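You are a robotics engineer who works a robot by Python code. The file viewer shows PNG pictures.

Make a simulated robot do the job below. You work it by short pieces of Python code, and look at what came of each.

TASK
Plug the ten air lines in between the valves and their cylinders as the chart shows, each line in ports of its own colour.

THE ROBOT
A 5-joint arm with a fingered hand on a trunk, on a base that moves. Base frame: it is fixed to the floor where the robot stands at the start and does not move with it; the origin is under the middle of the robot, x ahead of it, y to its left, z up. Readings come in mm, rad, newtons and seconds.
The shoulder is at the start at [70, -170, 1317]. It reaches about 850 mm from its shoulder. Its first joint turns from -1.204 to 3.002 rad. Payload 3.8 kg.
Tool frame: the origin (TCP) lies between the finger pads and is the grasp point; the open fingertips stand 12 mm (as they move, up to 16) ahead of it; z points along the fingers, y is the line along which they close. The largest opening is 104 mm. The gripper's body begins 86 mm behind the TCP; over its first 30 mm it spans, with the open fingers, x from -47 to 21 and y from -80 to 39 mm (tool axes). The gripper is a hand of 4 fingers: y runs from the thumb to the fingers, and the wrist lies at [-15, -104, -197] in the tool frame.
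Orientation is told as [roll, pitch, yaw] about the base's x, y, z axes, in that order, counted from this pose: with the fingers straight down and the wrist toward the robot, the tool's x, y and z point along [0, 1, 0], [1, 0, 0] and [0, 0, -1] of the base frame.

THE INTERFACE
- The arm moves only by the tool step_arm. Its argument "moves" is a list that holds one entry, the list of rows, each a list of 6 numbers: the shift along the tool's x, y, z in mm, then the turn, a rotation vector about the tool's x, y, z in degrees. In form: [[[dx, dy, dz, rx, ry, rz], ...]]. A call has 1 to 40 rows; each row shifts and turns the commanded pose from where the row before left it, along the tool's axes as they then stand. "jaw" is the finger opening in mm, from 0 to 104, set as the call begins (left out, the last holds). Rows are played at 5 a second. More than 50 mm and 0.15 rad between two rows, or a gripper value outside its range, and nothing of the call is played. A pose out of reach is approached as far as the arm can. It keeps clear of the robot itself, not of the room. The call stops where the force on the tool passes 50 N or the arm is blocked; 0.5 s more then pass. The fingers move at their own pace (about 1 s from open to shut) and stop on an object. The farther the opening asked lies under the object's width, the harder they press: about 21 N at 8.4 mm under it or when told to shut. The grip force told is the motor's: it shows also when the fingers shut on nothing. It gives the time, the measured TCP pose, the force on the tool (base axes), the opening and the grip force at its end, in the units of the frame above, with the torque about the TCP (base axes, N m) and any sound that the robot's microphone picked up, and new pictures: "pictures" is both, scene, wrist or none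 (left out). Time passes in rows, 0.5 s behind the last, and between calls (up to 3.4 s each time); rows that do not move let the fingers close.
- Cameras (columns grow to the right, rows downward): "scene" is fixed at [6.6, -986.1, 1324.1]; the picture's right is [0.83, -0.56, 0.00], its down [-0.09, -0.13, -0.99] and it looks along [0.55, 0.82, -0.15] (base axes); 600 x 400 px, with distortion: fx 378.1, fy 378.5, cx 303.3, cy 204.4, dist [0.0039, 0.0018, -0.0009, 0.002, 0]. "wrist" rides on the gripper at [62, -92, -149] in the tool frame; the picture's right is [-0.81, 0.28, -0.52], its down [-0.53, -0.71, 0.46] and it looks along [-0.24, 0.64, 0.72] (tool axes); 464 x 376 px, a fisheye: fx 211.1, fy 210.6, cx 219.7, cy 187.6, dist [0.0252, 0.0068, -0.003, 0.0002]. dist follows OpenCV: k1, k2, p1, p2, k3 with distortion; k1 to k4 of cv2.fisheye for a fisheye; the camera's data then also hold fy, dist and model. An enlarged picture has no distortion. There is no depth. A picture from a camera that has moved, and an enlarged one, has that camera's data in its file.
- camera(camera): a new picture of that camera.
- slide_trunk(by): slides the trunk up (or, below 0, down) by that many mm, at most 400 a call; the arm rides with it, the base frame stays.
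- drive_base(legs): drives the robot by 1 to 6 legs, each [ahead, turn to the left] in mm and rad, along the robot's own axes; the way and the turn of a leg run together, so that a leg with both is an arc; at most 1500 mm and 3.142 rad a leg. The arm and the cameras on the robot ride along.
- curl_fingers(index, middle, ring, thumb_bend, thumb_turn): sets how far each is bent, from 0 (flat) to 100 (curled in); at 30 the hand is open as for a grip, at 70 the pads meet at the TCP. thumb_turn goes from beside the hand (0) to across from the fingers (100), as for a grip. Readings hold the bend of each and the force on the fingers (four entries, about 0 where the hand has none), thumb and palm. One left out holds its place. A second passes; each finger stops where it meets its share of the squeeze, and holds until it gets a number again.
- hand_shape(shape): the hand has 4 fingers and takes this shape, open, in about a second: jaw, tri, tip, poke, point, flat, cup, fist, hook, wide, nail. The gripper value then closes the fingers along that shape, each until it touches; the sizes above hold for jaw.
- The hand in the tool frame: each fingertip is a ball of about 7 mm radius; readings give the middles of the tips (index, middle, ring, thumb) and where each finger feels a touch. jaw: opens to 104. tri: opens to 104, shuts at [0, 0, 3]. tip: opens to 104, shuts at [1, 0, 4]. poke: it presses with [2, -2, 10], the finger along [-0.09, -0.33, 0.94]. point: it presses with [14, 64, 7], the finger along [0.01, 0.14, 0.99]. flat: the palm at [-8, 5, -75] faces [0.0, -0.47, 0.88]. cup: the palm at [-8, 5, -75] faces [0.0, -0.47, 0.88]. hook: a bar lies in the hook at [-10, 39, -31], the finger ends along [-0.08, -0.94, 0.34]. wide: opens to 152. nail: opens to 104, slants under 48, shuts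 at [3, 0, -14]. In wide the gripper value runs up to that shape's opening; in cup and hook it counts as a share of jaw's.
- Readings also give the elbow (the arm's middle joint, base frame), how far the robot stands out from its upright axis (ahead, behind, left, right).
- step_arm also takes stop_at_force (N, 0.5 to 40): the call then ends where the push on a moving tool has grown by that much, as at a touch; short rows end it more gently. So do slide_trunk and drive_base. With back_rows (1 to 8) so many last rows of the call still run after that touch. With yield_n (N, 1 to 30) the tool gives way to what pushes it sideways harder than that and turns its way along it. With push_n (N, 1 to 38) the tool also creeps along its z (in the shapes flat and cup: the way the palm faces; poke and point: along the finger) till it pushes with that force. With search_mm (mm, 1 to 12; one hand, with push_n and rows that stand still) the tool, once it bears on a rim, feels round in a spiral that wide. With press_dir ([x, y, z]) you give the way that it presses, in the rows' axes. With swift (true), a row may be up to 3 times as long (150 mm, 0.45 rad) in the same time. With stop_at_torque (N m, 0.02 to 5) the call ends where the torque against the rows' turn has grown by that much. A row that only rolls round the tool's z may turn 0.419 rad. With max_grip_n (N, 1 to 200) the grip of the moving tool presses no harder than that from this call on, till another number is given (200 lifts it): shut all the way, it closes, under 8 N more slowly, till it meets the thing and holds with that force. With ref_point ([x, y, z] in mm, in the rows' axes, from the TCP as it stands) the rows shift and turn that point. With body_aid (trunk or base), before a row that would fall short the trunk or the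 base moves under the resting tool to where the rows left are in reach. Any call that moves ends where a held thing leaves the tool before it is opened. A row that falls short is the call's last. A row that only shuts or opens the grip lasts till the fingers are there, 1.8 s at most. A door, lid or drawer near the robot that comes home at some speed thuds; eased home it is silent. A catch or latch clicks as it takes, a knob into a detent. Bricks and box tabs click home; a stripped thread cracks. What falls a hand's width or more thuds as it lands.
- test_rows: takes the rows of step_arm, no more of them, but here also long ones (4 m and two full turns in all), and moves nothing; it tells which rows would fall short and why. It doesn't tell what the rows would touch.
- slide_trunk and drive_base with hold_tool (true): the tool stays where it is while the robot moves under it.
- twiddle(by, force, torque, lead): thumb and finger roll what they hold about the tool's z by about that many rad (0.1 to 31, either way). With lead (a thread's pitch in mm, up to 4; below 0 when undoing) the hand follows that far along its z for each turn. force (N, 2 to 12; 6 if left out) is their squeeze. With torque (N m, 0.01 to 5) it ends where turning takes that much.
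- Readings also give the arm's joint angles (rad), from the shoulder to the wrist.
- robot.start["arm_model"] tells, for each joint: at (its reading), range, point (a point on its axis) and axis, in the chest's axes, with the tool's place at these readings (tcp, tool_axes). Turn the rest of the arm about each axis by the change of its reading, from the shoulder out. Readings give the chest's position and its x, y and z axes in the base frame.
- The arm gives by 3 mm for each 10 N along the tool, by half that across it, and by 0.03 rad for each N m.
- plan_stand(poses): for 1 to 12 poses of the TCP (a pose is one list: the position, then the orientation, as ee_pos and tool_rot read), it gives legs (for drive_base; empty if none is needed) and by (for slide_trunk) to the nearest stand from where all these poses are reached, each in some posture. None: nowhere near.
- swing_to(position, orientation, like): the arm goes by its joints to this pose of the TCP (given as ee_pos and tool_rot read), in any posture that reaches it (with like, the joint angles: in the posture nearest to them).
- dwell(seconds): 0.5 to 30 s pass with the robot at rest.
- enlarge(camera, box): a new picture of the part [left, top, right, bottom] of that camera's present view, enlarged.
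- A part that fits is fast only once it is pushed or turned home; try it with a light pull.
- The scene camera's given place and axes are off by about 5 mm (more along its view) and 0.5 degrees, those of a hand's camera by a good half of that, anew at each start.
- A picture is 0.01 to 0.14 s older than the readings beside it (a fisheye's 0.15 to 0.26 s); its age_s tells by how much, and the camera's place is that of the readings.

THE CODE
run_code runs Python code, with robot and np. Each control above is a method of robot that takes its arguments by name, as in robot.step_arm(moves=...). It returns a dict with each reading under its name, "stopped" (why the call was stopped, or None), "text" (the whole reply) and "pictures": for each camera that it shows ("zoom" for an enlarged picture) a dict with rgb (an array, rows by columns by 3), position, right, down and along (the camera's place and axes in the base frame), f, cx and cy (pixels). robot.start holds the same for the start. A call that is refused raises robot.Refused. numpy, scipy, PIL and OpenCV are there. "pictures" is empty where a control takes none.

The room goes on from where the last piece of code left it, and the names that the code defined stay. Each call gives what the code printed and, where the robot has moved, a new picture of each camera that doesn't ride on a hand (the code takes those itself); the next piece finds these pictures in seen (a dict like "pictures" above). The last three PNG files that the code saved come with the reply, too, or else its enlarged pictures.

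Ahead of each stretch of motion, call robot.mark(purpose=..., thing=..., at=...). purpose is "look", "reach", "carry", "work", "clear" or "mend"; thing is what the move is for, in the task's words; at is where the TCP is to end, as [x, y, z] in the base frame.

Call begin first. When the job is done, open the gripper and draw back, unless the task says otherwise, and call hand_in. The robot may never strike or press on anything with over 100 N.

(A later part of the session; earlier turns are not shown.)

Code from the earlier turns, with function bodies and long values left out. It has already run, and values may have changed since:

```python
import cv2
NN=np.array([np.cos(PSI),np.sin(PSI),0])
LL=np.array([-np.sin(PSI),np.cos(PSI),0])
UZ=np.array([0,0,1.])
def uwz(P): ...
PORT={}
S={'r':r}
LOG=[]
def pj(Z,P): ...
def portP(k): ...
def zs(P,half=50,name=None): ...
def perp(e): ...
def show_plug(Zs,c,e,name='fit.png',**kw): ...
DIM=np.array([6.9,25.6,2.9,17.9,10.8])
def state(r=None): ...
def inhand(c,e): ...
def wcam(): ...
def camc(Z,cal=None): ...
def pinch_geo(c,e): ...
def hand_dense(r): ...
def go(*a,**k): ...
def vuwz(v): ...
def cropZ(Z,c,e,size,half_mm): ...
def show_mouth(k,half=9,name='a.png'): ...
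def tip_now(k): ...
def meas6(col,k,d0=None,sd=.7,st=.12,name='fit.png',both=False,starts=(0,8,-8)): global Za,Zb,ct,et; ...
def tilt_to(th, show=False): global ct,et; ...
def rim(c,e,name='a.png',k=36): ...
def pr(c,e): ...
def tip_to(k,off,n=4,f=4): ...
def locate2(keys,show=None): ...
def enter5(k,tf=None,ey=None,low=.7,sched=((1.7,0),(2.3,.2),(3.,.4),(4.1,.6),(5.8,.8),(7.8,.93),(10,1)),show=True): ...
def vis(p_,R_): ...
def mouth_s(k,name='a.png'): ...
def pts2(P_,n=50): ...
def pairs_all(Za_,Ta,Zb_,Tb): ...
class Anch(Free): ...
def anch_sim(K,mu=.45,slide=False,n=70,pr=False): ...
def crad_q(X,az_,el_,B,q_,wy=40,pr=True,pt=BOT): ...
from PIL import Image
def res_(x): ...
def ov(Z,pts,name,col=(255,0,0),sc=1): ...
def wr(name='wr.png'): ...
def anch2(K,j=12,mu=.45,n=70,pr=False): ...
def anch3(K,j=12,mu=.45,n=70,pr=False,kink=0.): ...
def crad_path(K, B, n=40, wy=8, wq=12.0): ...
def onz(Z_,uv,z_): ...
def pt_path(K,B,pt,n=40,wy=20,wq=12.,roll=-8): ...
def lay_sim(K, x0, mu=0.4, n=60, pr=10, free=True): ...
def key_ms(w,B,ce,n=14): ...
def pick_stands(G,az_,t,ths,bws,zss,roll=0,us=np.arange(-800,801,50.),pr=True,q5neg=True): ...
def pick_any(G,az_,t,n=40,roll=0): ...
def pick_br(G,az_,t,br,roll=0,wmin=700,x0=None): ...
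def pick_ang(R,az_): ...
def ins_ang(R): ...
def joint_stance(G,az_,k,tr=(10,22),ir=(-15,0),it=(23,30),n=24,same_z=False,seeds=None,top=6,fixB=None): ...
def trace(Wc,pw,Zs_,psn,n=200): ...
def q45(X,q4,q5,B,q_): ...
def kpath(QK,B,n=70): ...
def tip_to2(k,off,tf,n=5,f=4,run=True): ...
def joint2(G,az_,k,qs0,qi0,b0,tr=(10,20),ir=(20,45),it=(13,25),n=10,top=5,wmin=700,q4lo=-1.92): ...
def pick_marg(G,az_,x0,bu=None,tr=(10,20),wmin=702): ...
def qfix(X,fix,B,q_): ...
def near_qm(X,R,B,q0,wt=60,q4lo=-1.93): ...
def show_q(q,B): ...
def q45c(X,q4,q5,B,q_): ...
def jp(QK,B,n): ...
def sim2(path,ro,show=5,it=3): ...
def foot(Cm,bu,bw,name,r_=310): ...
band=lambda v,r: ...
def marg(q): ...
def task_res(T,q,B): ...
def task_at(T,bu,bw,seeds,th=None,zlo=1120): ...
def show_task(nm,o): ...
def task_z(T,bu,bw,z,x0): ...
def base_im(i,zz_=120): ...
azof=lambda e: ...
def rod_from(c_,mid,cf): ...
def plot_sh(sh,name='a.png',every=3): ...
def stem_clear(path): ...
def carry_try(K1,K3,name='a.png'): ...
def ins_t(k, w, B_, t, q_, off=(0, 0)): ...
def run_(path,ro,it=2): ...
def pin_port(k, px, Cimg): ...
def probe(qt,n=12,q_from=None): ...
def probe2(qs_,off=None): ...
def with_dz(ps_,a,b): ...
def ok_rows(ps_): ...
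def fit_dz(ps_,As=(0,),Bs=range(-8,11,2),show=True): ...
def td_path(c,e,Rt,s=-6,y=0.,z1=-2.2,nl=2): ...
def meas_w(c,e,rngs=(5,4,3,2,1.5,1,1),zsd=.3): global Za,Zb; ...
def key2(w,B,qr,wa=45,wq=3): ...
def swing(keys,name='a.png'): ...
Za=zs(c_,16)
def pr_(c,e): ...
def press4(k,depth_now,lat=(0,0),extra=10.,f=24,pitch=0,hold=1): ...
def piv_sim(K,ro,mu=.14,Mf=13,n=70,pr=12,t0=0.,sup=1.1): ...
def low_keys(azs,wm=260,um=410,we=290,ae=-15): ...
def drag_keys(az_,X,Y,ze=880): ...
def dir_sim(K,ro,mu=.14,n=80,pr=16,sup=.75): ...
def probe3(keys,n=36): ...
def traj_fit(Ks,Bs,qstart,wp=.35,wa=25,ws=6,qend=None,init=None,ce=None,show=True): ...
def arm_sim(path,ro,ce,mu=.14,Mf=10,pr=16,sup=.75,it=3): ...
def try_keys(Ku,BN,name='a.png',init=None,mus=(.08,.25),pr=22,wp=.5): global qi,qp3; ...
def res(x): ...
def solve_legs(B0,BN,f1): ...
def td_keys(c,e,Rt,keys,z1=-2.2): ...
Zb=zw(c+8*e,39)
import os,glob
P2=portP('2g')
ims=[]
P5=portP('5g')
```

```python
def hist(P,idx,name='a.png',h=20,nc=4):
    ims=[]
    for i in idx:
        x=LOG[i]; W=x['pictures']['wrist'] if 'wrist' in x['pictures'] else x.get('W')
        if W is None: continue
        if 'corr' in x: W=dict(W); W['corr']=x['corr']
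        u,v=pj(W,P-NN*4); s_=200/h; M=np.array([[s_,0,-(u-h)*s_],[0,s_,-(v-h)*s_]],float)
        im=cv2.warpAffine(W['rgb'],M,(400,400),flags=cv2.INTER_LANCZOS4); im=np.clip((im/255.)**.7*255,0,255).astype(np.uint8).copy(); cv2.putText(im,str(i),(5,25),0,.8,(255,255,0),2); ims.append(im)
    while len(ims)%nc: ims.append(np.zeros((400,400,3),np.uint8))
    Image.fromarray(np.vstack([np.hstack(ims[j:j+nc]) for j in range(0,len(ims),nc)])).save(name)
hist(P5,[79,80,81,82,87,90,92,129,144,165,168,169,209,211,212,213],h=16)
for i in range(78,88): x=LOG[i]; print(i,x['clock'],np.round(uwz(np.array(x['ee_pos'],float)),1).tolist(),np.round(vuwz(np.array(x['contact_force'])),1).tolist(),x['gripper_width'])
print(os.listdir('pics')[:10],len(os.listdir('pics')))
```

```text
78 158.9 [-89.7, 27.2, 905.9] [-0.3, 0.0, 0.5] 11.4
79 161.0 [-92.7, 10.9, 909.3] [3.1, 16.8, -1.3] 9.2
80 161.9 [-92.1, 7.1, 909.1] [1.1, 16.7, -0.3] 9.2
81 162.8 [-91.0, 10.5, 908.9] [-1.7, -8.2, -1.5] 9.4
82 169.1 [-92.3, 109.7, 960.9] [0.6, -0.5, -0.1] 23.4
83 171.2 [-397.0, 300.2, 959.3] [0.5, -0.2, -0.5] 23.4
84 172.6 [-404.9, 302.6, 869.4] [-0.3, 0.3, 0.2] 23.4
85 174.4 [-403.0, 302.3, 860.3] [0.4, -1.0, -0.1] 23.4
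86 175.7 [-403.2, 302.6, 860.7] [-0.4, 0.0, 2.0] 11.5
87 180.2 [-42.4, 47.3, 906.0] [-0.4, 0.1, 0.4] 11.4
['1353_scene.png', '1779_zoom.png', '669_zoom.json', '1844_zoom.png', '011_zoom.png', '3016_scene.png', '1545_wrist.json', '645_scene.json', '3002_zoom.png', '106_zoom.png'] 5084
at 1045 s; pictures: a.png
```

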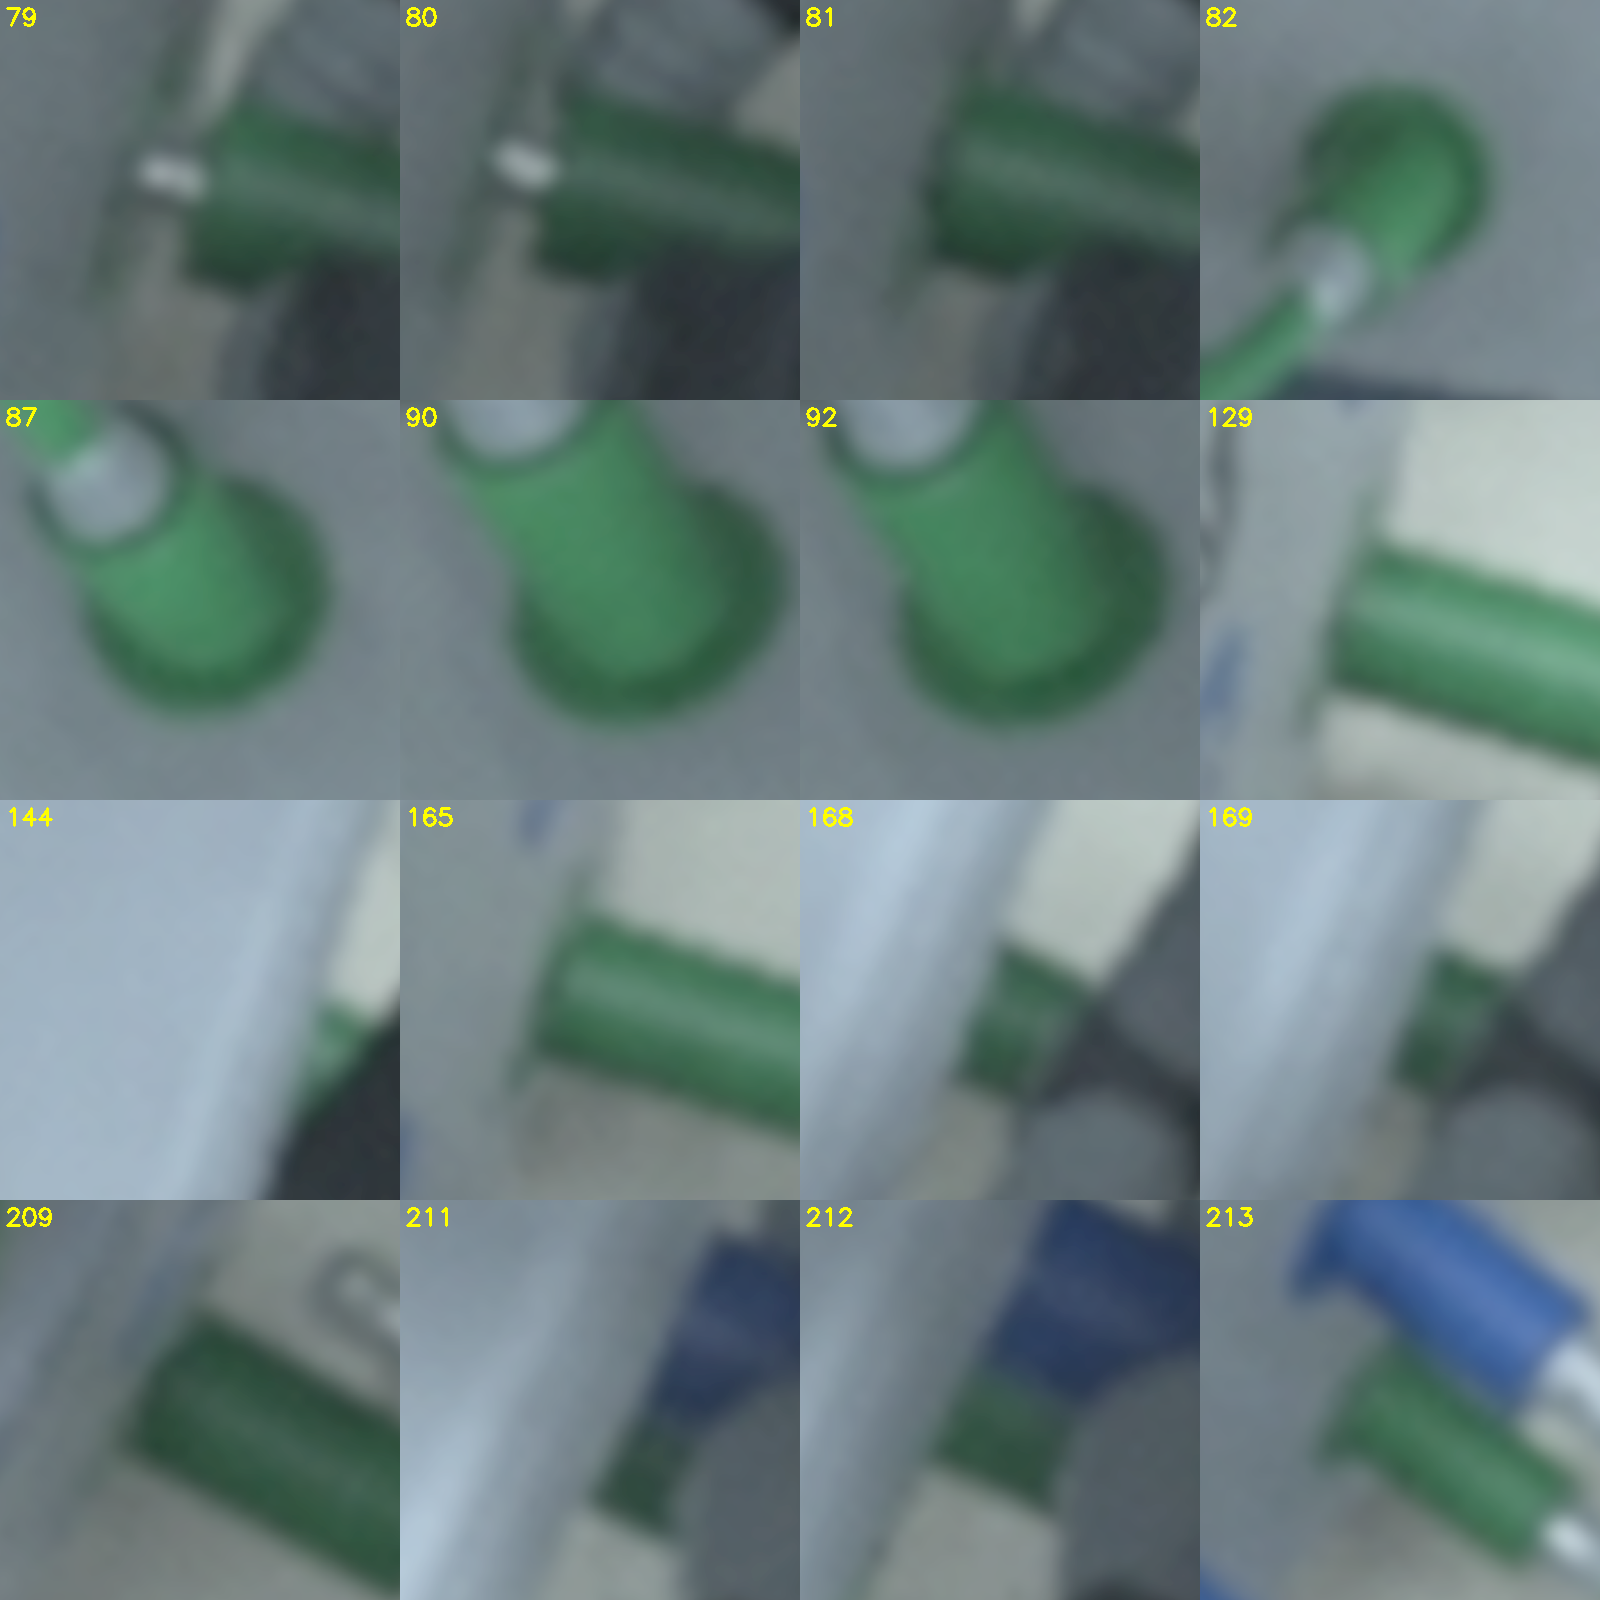

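```python
import json
js=sorted(glob.glob('pics/*_zoom.json'),key=lambda s:int(os.path.basename(s).split('_')[0])); print(len(js)); print(json.load(open(js[-1])))
```

```text
1724
{'position': [816.8, 128.5, 1090.9], 'right': [-0.8857, -0.3433, 0.3124], 'down': [-0.4631, 0.6099, -0.6431], 'along': [0.0303, -0.7143, -0.6991], 'f': 1730.9, 'cx': 1139.2, 'cy': -930.2, 'age_s': 0.203}
at 1045 s; pictures: none, as the robot has not moved
```

```python
def views(P,minscale=4.,maxw=130):
    out=[]
    for j in js:
        d=json.load(open(j)); o=np.array(d['position']); 
        if o[1]<-900 and abs(o[0])<30: continue
        M=np.array([d['right'],d['down'],d['along']]); x=M@(P-NN*3-o)
        if x[2]<20: continue
        u=d['f']*x[0]/x[2]+d['cx']; v=d['f']*x[1]/x[2]+d['cy']; sc_=d['f']/x[2]
        if sc_<minscale or not(20<u<444 and 20<v<444): continue
        los=(P-o)/np.linalg.norm(P-o); out.append((int(os.path.basename(j).split('_')[0]),u,v,sc_,np.degrees(np.arcsin(los@NN)),np.round(uwz(o)).astype(int).tolist()))
    return out
def show_views(V,name,nc=6,sz=300):
    ims=[]
    for n,u,v,sc_,ang,o in V:
        im=np.array(Image.open(f'pics/{n:03d}_zoom.png').convert('RGB')); s_=sz/36/sc_; M=np.array([[s_,0,sz/2-u*s_],[0,s_,sz/2-v*s_]]); im=cv2.warpAffine(im,M,(sz,sz),flags=cv2.INTER_CUBIC); im=np.clip((im/255.)**.7*255,0,255).astype(np.uint8).copy(); cv2.putText(im,f'{n} {ang:.0f}',(5,20),0,.6,(255,255,0),2); ims.append(im)
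    while len(ims)%nc: ims.append(np.zeros((sz,sz,3),np.uint8))
    Image.fromarray(np.vstack([np.hstack(ims[j:j+nc]) for j in range(0,len(ims),nc)])).save(name)
def dedupe(V):
    D={}
    for x in V:
        k=tuple(x[5]); 
        if k not in D or np.hypot(x[1]-232,x[2]-232)/x[3]**2<np.hypot(D[k][1]-232,D[k][2]-232)/D[k][3]**2: D[k]=x
    return sorted(D.values())
V5=[x for x in dedupe(views(P5)) if x[4]<22]; V2=[x for x in dedupe(views(P2)) if x[4]<25]
print([x[0] for x in V5]); print([x[0] for x in V2])
show_views(V5[:30],'a.png'); show_views(V2[-30:],'b.png')
```

```text
[176, 183, 192, 229, 238, 245, 512, 555, 566, 577, 586, 595, 607, 616, 626, 933, 973, 1095, 1258, 1271, 1275, 1384, 1392, 1404, 1411, 1428, 1592, 1602, 1610, 1661, 1703, 1711, 2008, 2044, 2059, 2067, 2368, 2374, 2378, 2382, 2961, 2968, 2980, 2990, 2998, 3002, 3128]
[509, 518, 527, 532, 552, 932, 963, 972, 985, 1101, 1259, 1702, 1708, 1722, 2000, 2014, 2027, 2031, 2039, 2053, 2062, 2071, 2082, 2449, 2451, 2460, 2473, 2484, 2552, 2676, 2976, 2986, 3096, 3125]
at 1045 s; pictures: a.png, b.png
```

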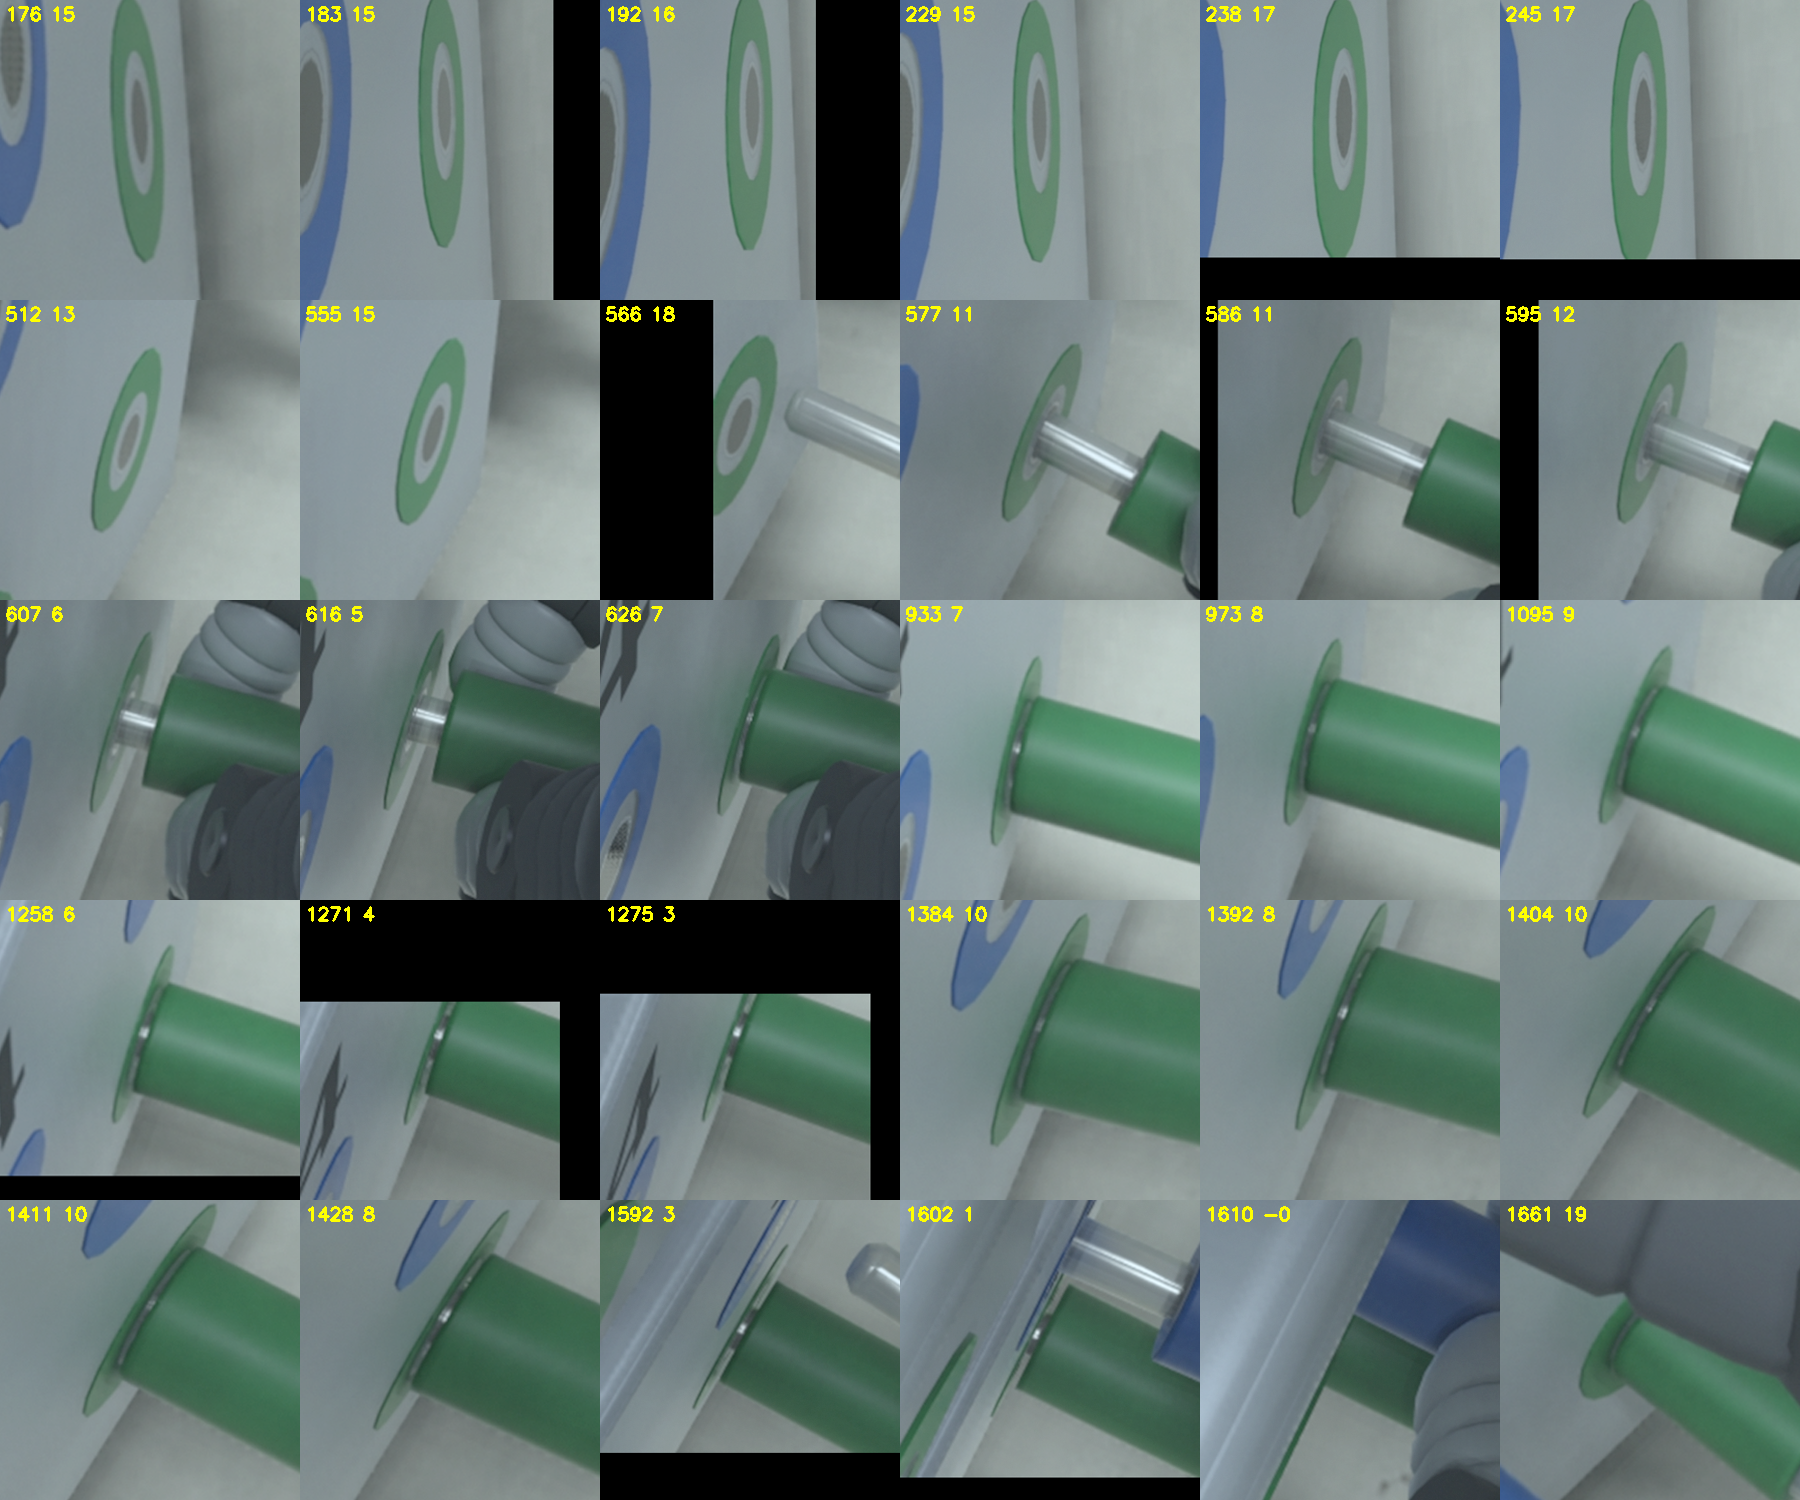

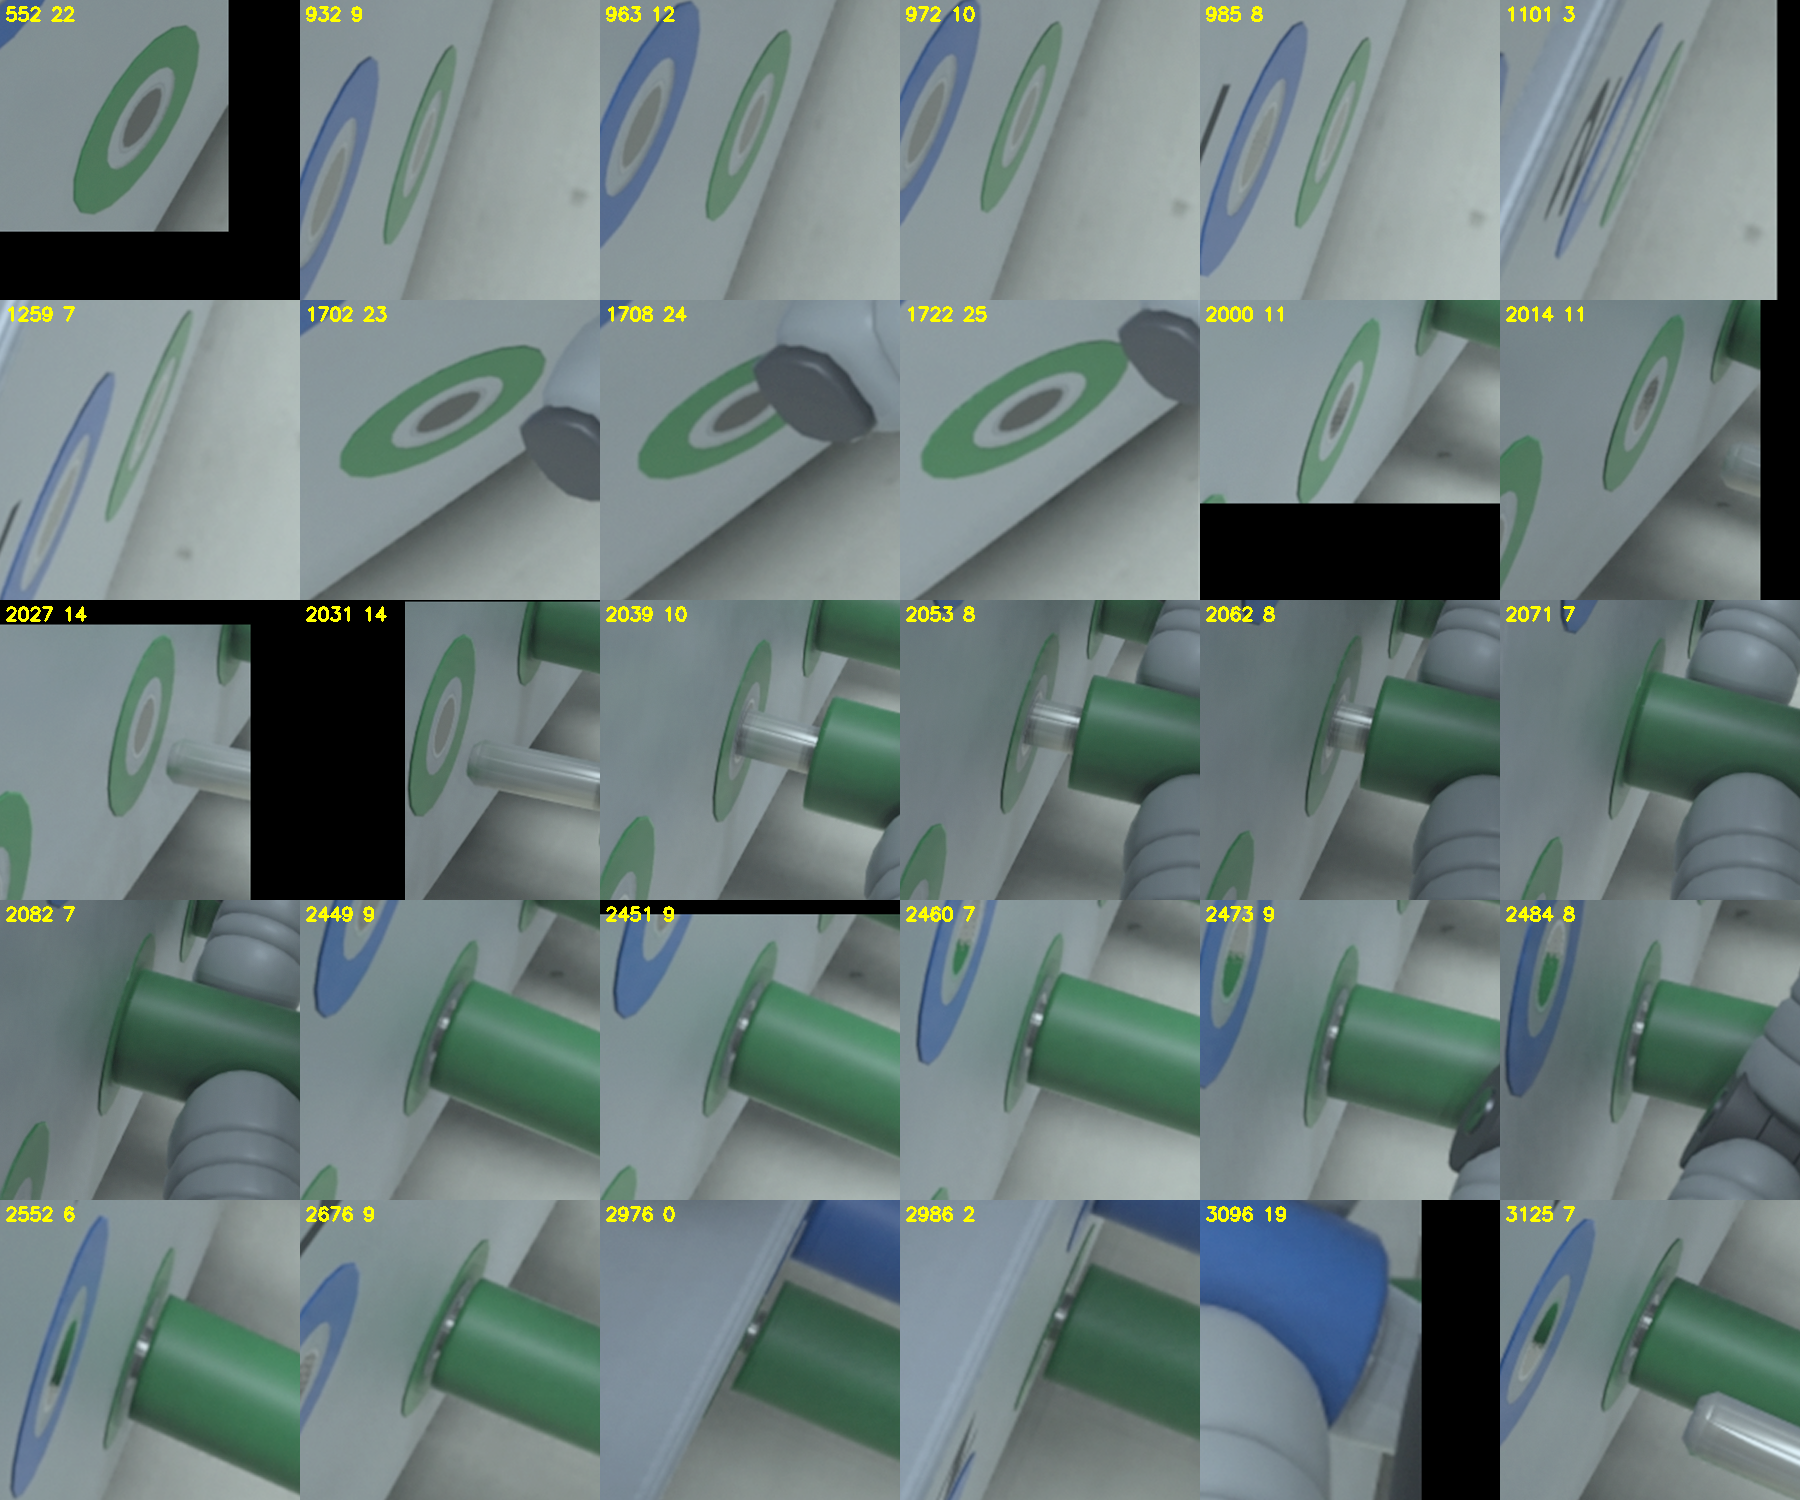

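```python
tilt_to(8.3); c1,e1=meas6('b','1b',d0=1.8,starts=(0,),st=.004)
r=tip_to2('1b',(0,5,0),11,n=4); print(r['stopped'])
locate2(['Bb','1b','1g','Bg','2b'],show='b.png'); c1,e1=meas6('b','1b',d0=1.6,starts=(0,),st=.02); rim(c1,e1)
```

```text
et [ 0.99 -0.06  0.16] e [ 0.07 -0.99  0.1 ] off-axis 6.9 s,y,d [-5.5 -0.4  0.9] TIP [ 3.05 15.32  1.81]
   clr [ 19. 100.   7.] q [ 0.55  0.79  0.64 -1.68  2.27] angles [-3. 11. -3.]
t 1046.2 stop: None uwz [ 91.44  43.68 940.57] F(u,w,z) [-0.08  1.12 -0.6 ] w 6.8 gf 16.1 q [ 0.55  0.79  0.64 -1.69  2.26] zs 1386.2 {}
   err(u,w,z) [2.02 1.44 1.39] deg [0.02 0.24 0.01] 4 rows
   tips [4.5, 9.6, -12.8] [2.8, -12.5, -14.7] ff [15.3, 0.0, 0.0, 0.0, 14.9, 0.0] bend [75.0, 100.0, 100.0, 50.0, 100.0] touch [[2.8, 6.3, -12.1], None, None, [2.7, -8.0, -13.6]] T [0.01, -0.04, -0.01]
   locate [] corr(u,w,z) [ 0.17 -2.69  1.09] res None read- [ 1.4  0.6 -0.4] fk- [ 1.2 -0.1  1.5]
None
   locate2 ['1g', 'Bg', '2b'] corr(u,w,z) [-0.94 -1.7  -0.03] res [0.24 0.35 0.46]
   et [ 0.99 -0.06  0.15] e [ 0.01 -1.    0.04] off-axis 2.2 s,y,d [-5.4 -0.3  1.2] TIP [1.   4.75 1.36]
   model angle to camera 8.8 -> sagitta 38.5 px (4.40 px/deg)
at 1046 s; pictures: scene, b.png, fit.png, a.png
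```

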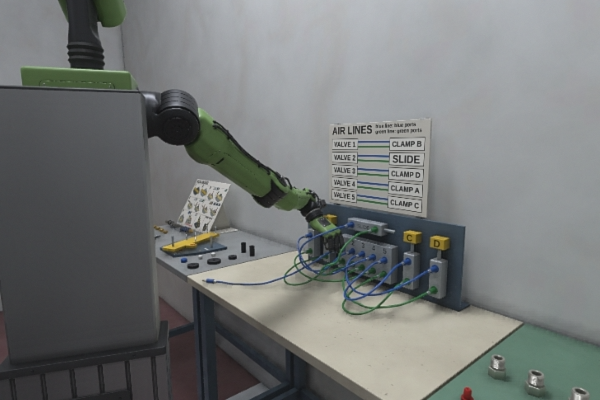

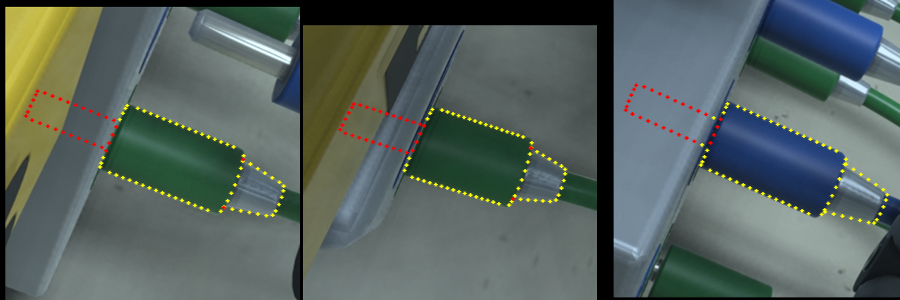

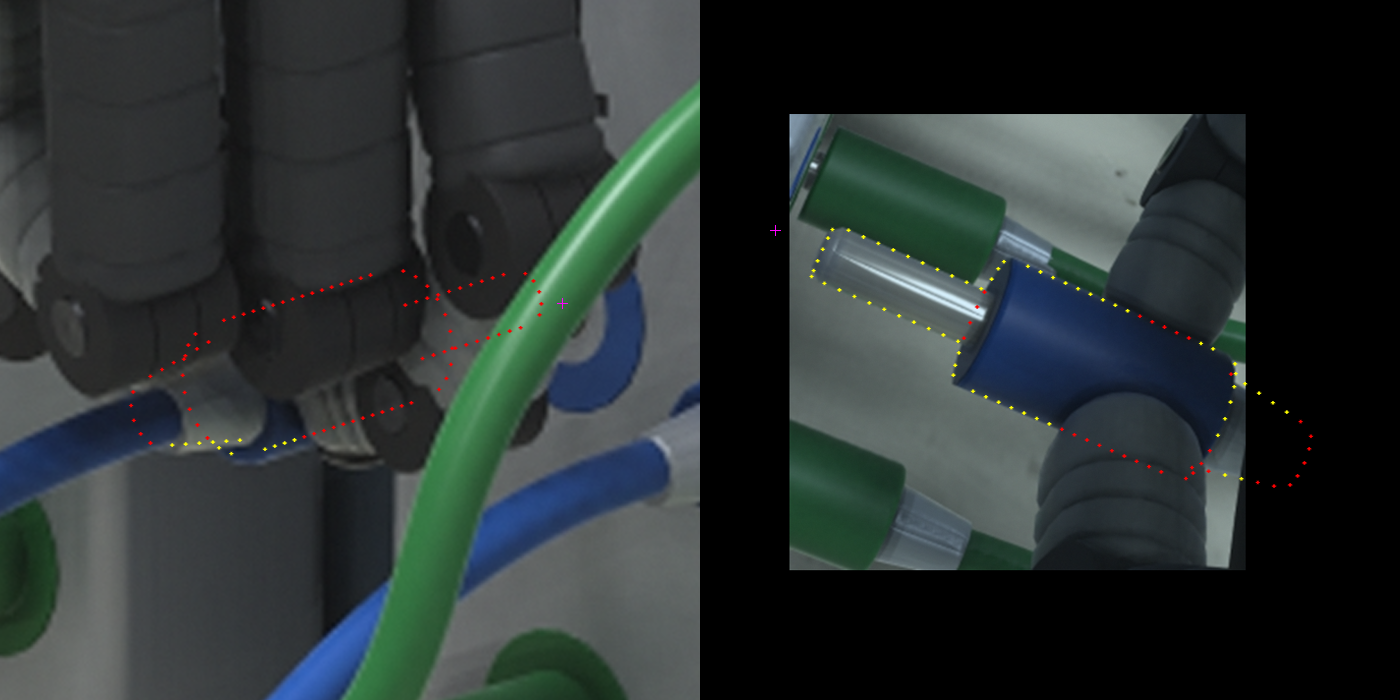

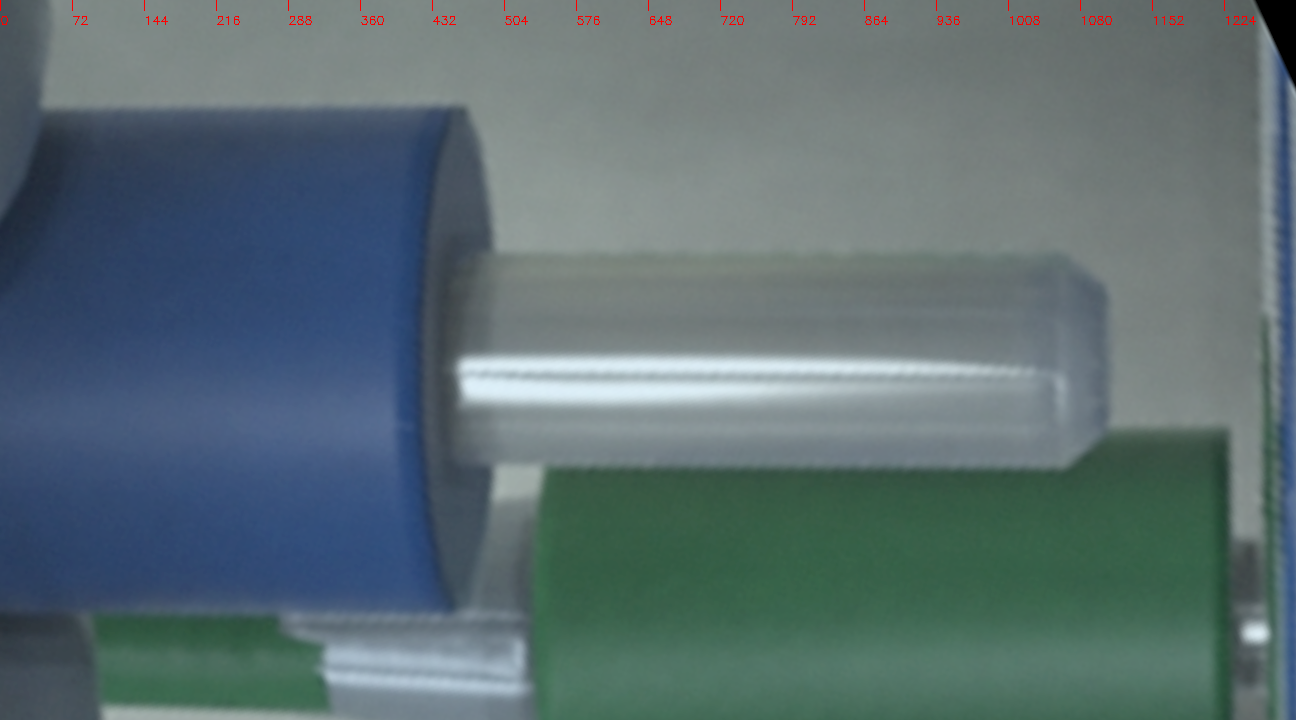

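```python
c1,e1=meas6('b','1b',d0=2.0,sd=.08,starts=(0,),st=.01)
P=portP('1b'); Z=zs(P-NN*20,16); C=cropZ(Z,P-NN*20,np.zeros(3),1000,40); im=cv2.resize(C['rgb'],(1000,1000),interpolation=cv2.INTER_CUBIC).copy() if C['rgb'].shape[0]!=1000 else C['rgb'].copy()
im=np.clip((im/255.)**.7*255,0,255).astype(np.uint8).copy()
for rr in (6,12.5):
    for a in np.arange(0,360,10): uv=pj(C,P+rr*(LL*np.cos(np.radians(a))+UZ*np.sin(np.radians(a)))); cv2.circle(im,(int(uv[0]),int(uv[1])),1,(255,0,0),-1)
a_,b_=perp(e1)
for s_,rr in ((-12.8,7),(-12.8,4.9),(-22.5,3.4)):
    for a in np.arange(0,360,10): uv=pj(C,c1+e1*s_+rr*(a_*np.cos(np.radians(a))+b_*np.sin(np.radians(a)))); cv2.circle(im,(int(uv[0]),int(uv[1])),1,(255,255,0),-1)
Image.fromarray(im).save('a.png'); print(DIM)
```

```text
et [0.96 0.02 0.27] e [-0.08 -0.99 -0.08] off-axis 6.6 s,y,d [-4.7  0.3  2. ] TIP [-2.6   5.91 -3.75]
[ 6.9 25.6  2.9 17.9 10.8]
at 1046 s; pictures: fit.png, a.png
```

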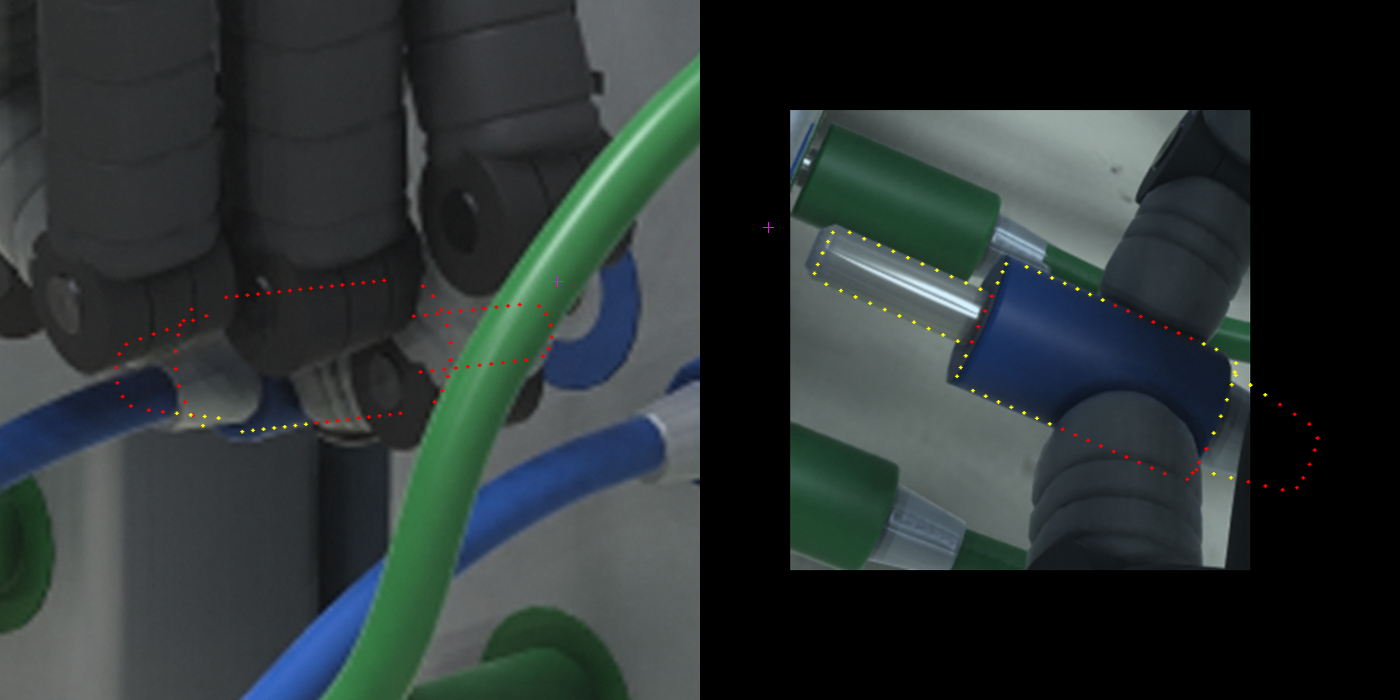

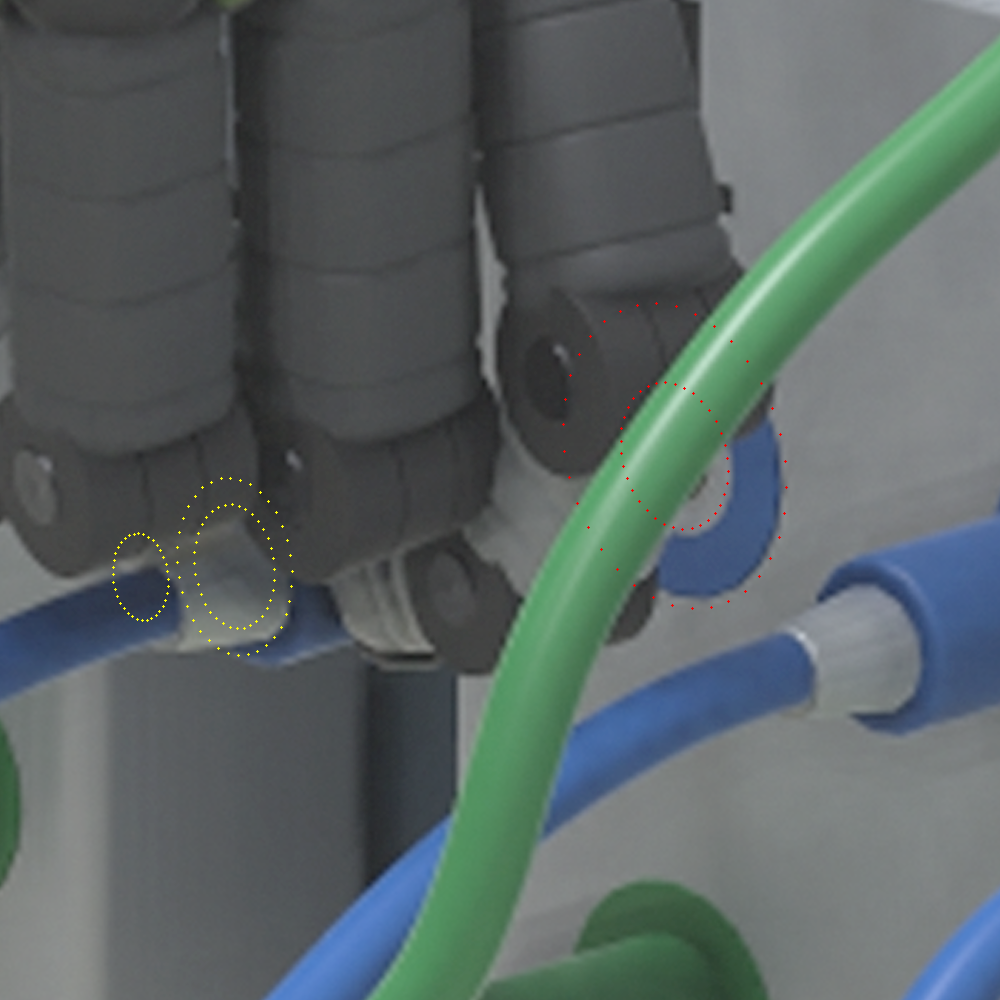

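```python
tilt_to(8.5); c1,e1=meas6('b','1b',d0=1.3,starts=(0,),st=.004); tilt_to(8.5); c1,e1=meas6('b','1b',d0=1.3,starts=(0,),st=.004)
o=camc(wcam())[0]; los=(c1-o)/np.linalg.norm(c1-o); print(vuwz(los))
c2=c1+los*.9; ct,et=inhand(c2,e1); print(tip_now('1b'),pinch_geo(c2,e1))
Ch,rh=hand_dense(S['r']); show_plug([Za,Zb],c2,e1,name='fit.png',size=700,hand=(Ch,rh),half_mm=36,extra=[P])
ps=enter5('1b',tf=14,ey=-.03); print(ok_rows(ps))
```

```text
et [ 0.99 -0.05  0.16] e [-0.   -1.    0.03] off-axis 1.7 s,y,d [-5.4 -0.4  1. ] TIP [0.87 4.74 1.19]
   et [ 0.99 -0.06  0.15] e [ 0.   -1.    0.04] off-axis 2.0 s,y,d [-5.5 -0.4  1. ] TIP [1.04 4.71 1.39]
[-0.57  0.19 -0.8 ]
(array([0.52, 4.88, 0.67]), array([ 0.  , -1.  ,  0.03])) (np.float64(-5.2704666651465155), np.float64(0.07947042659100223), np.float64(1.766505295316686))
   turn 4.0 off-axis 2.0 end q [ 0.54  0.8   0.65 -1.62  2.27] min clr [13. 99.  3.] full [  7. 101.   3.] (27, 1, 2) NN in tool [ 0.97 -0.03  0.24]
True
at 1046 s; pictures: scene, fit.png
```

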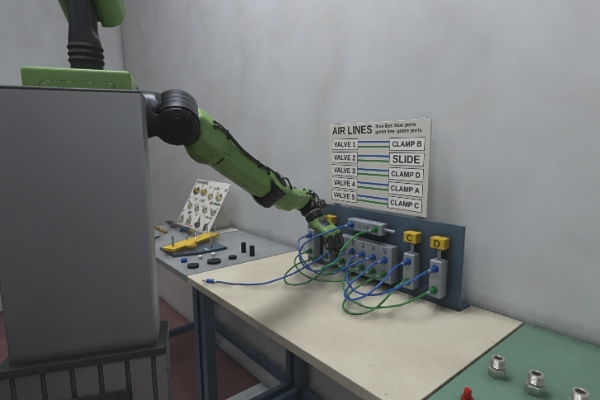

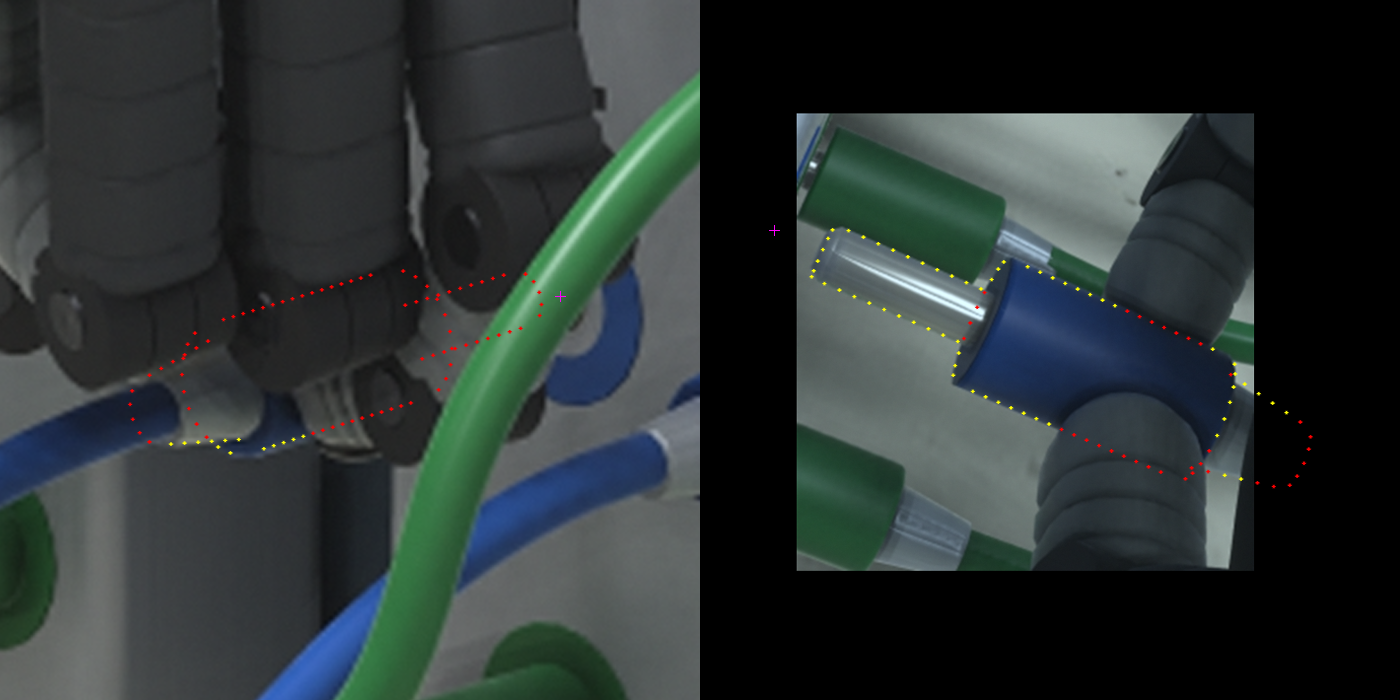

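```python
ps=enter5('1b',tf=12.5,ey=-.04,low=.2); print(ok_rows(ps))
robot.mark(purpose='work',thing="blue air line into valve 1's blue port",at=(ps[-1][0]+NN*8).tolist())
r=go(ps,stop_at_force=4.5); print(r['stopped']); state()
locate2(['1g','Bg','2b']); print(tip_now('1b')); C=show_mouth('1b')
```

```text
turn 2.9 off-axis 2.0 end q [ 0.58  0.8   0.59 -1.61  2.25] min clr [ 10. 100.   3.] full [  2. 101.   3.] (27, 1, 2) NN in tool [ 0.98 -0.04  0.21]
True
t 1048.7 stop: stopped in row 9: the force on the tool changed by as much as was asked; the commanded pose now lies on the row's line, as far along as the tool got uwz [ 92.11  28.95 939.74] F(u,w,z) [-0.09 -0.8  -0.2 ] w 6.7 gf 15.9 q [ 0.57  0.8   0.6  -1.62  2.25] zs 1386.2 {}
   err(u,w,z) [ 1.73  2.21 -1.35] deg [-0.15 -0.03 -0.1 ] 9 rows
stopped in row 9: the force on the tool changed by as much as was asked; the commanded pose now lies on the row's line, as far along as the tool got
   tips [3.1, 10.2, -13.8] [2.8, -12.5, -14.7] ff [15.1, 0.1, 0.1, 0.0, 14.3, 0.0] bend [74.0, 100.0, 100.0, 50.0, 100.0] touch [[3.7, 5.7, -12.7], None, None, [3.2, -7.8, -14.0]] T [-0.02, 0.03, -0.03]
   locate2 ['1g', 'Bg', '2b'] corr(u,w,z) [-2.23 -1.    0.07] res [ 0.69  0.43 12.14]
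(array([ 0.32, -8.87,  1.  ]), array([ 0.03, -1.  ,  0.06]))
at 1049 s; pictures: scene, a.png
```

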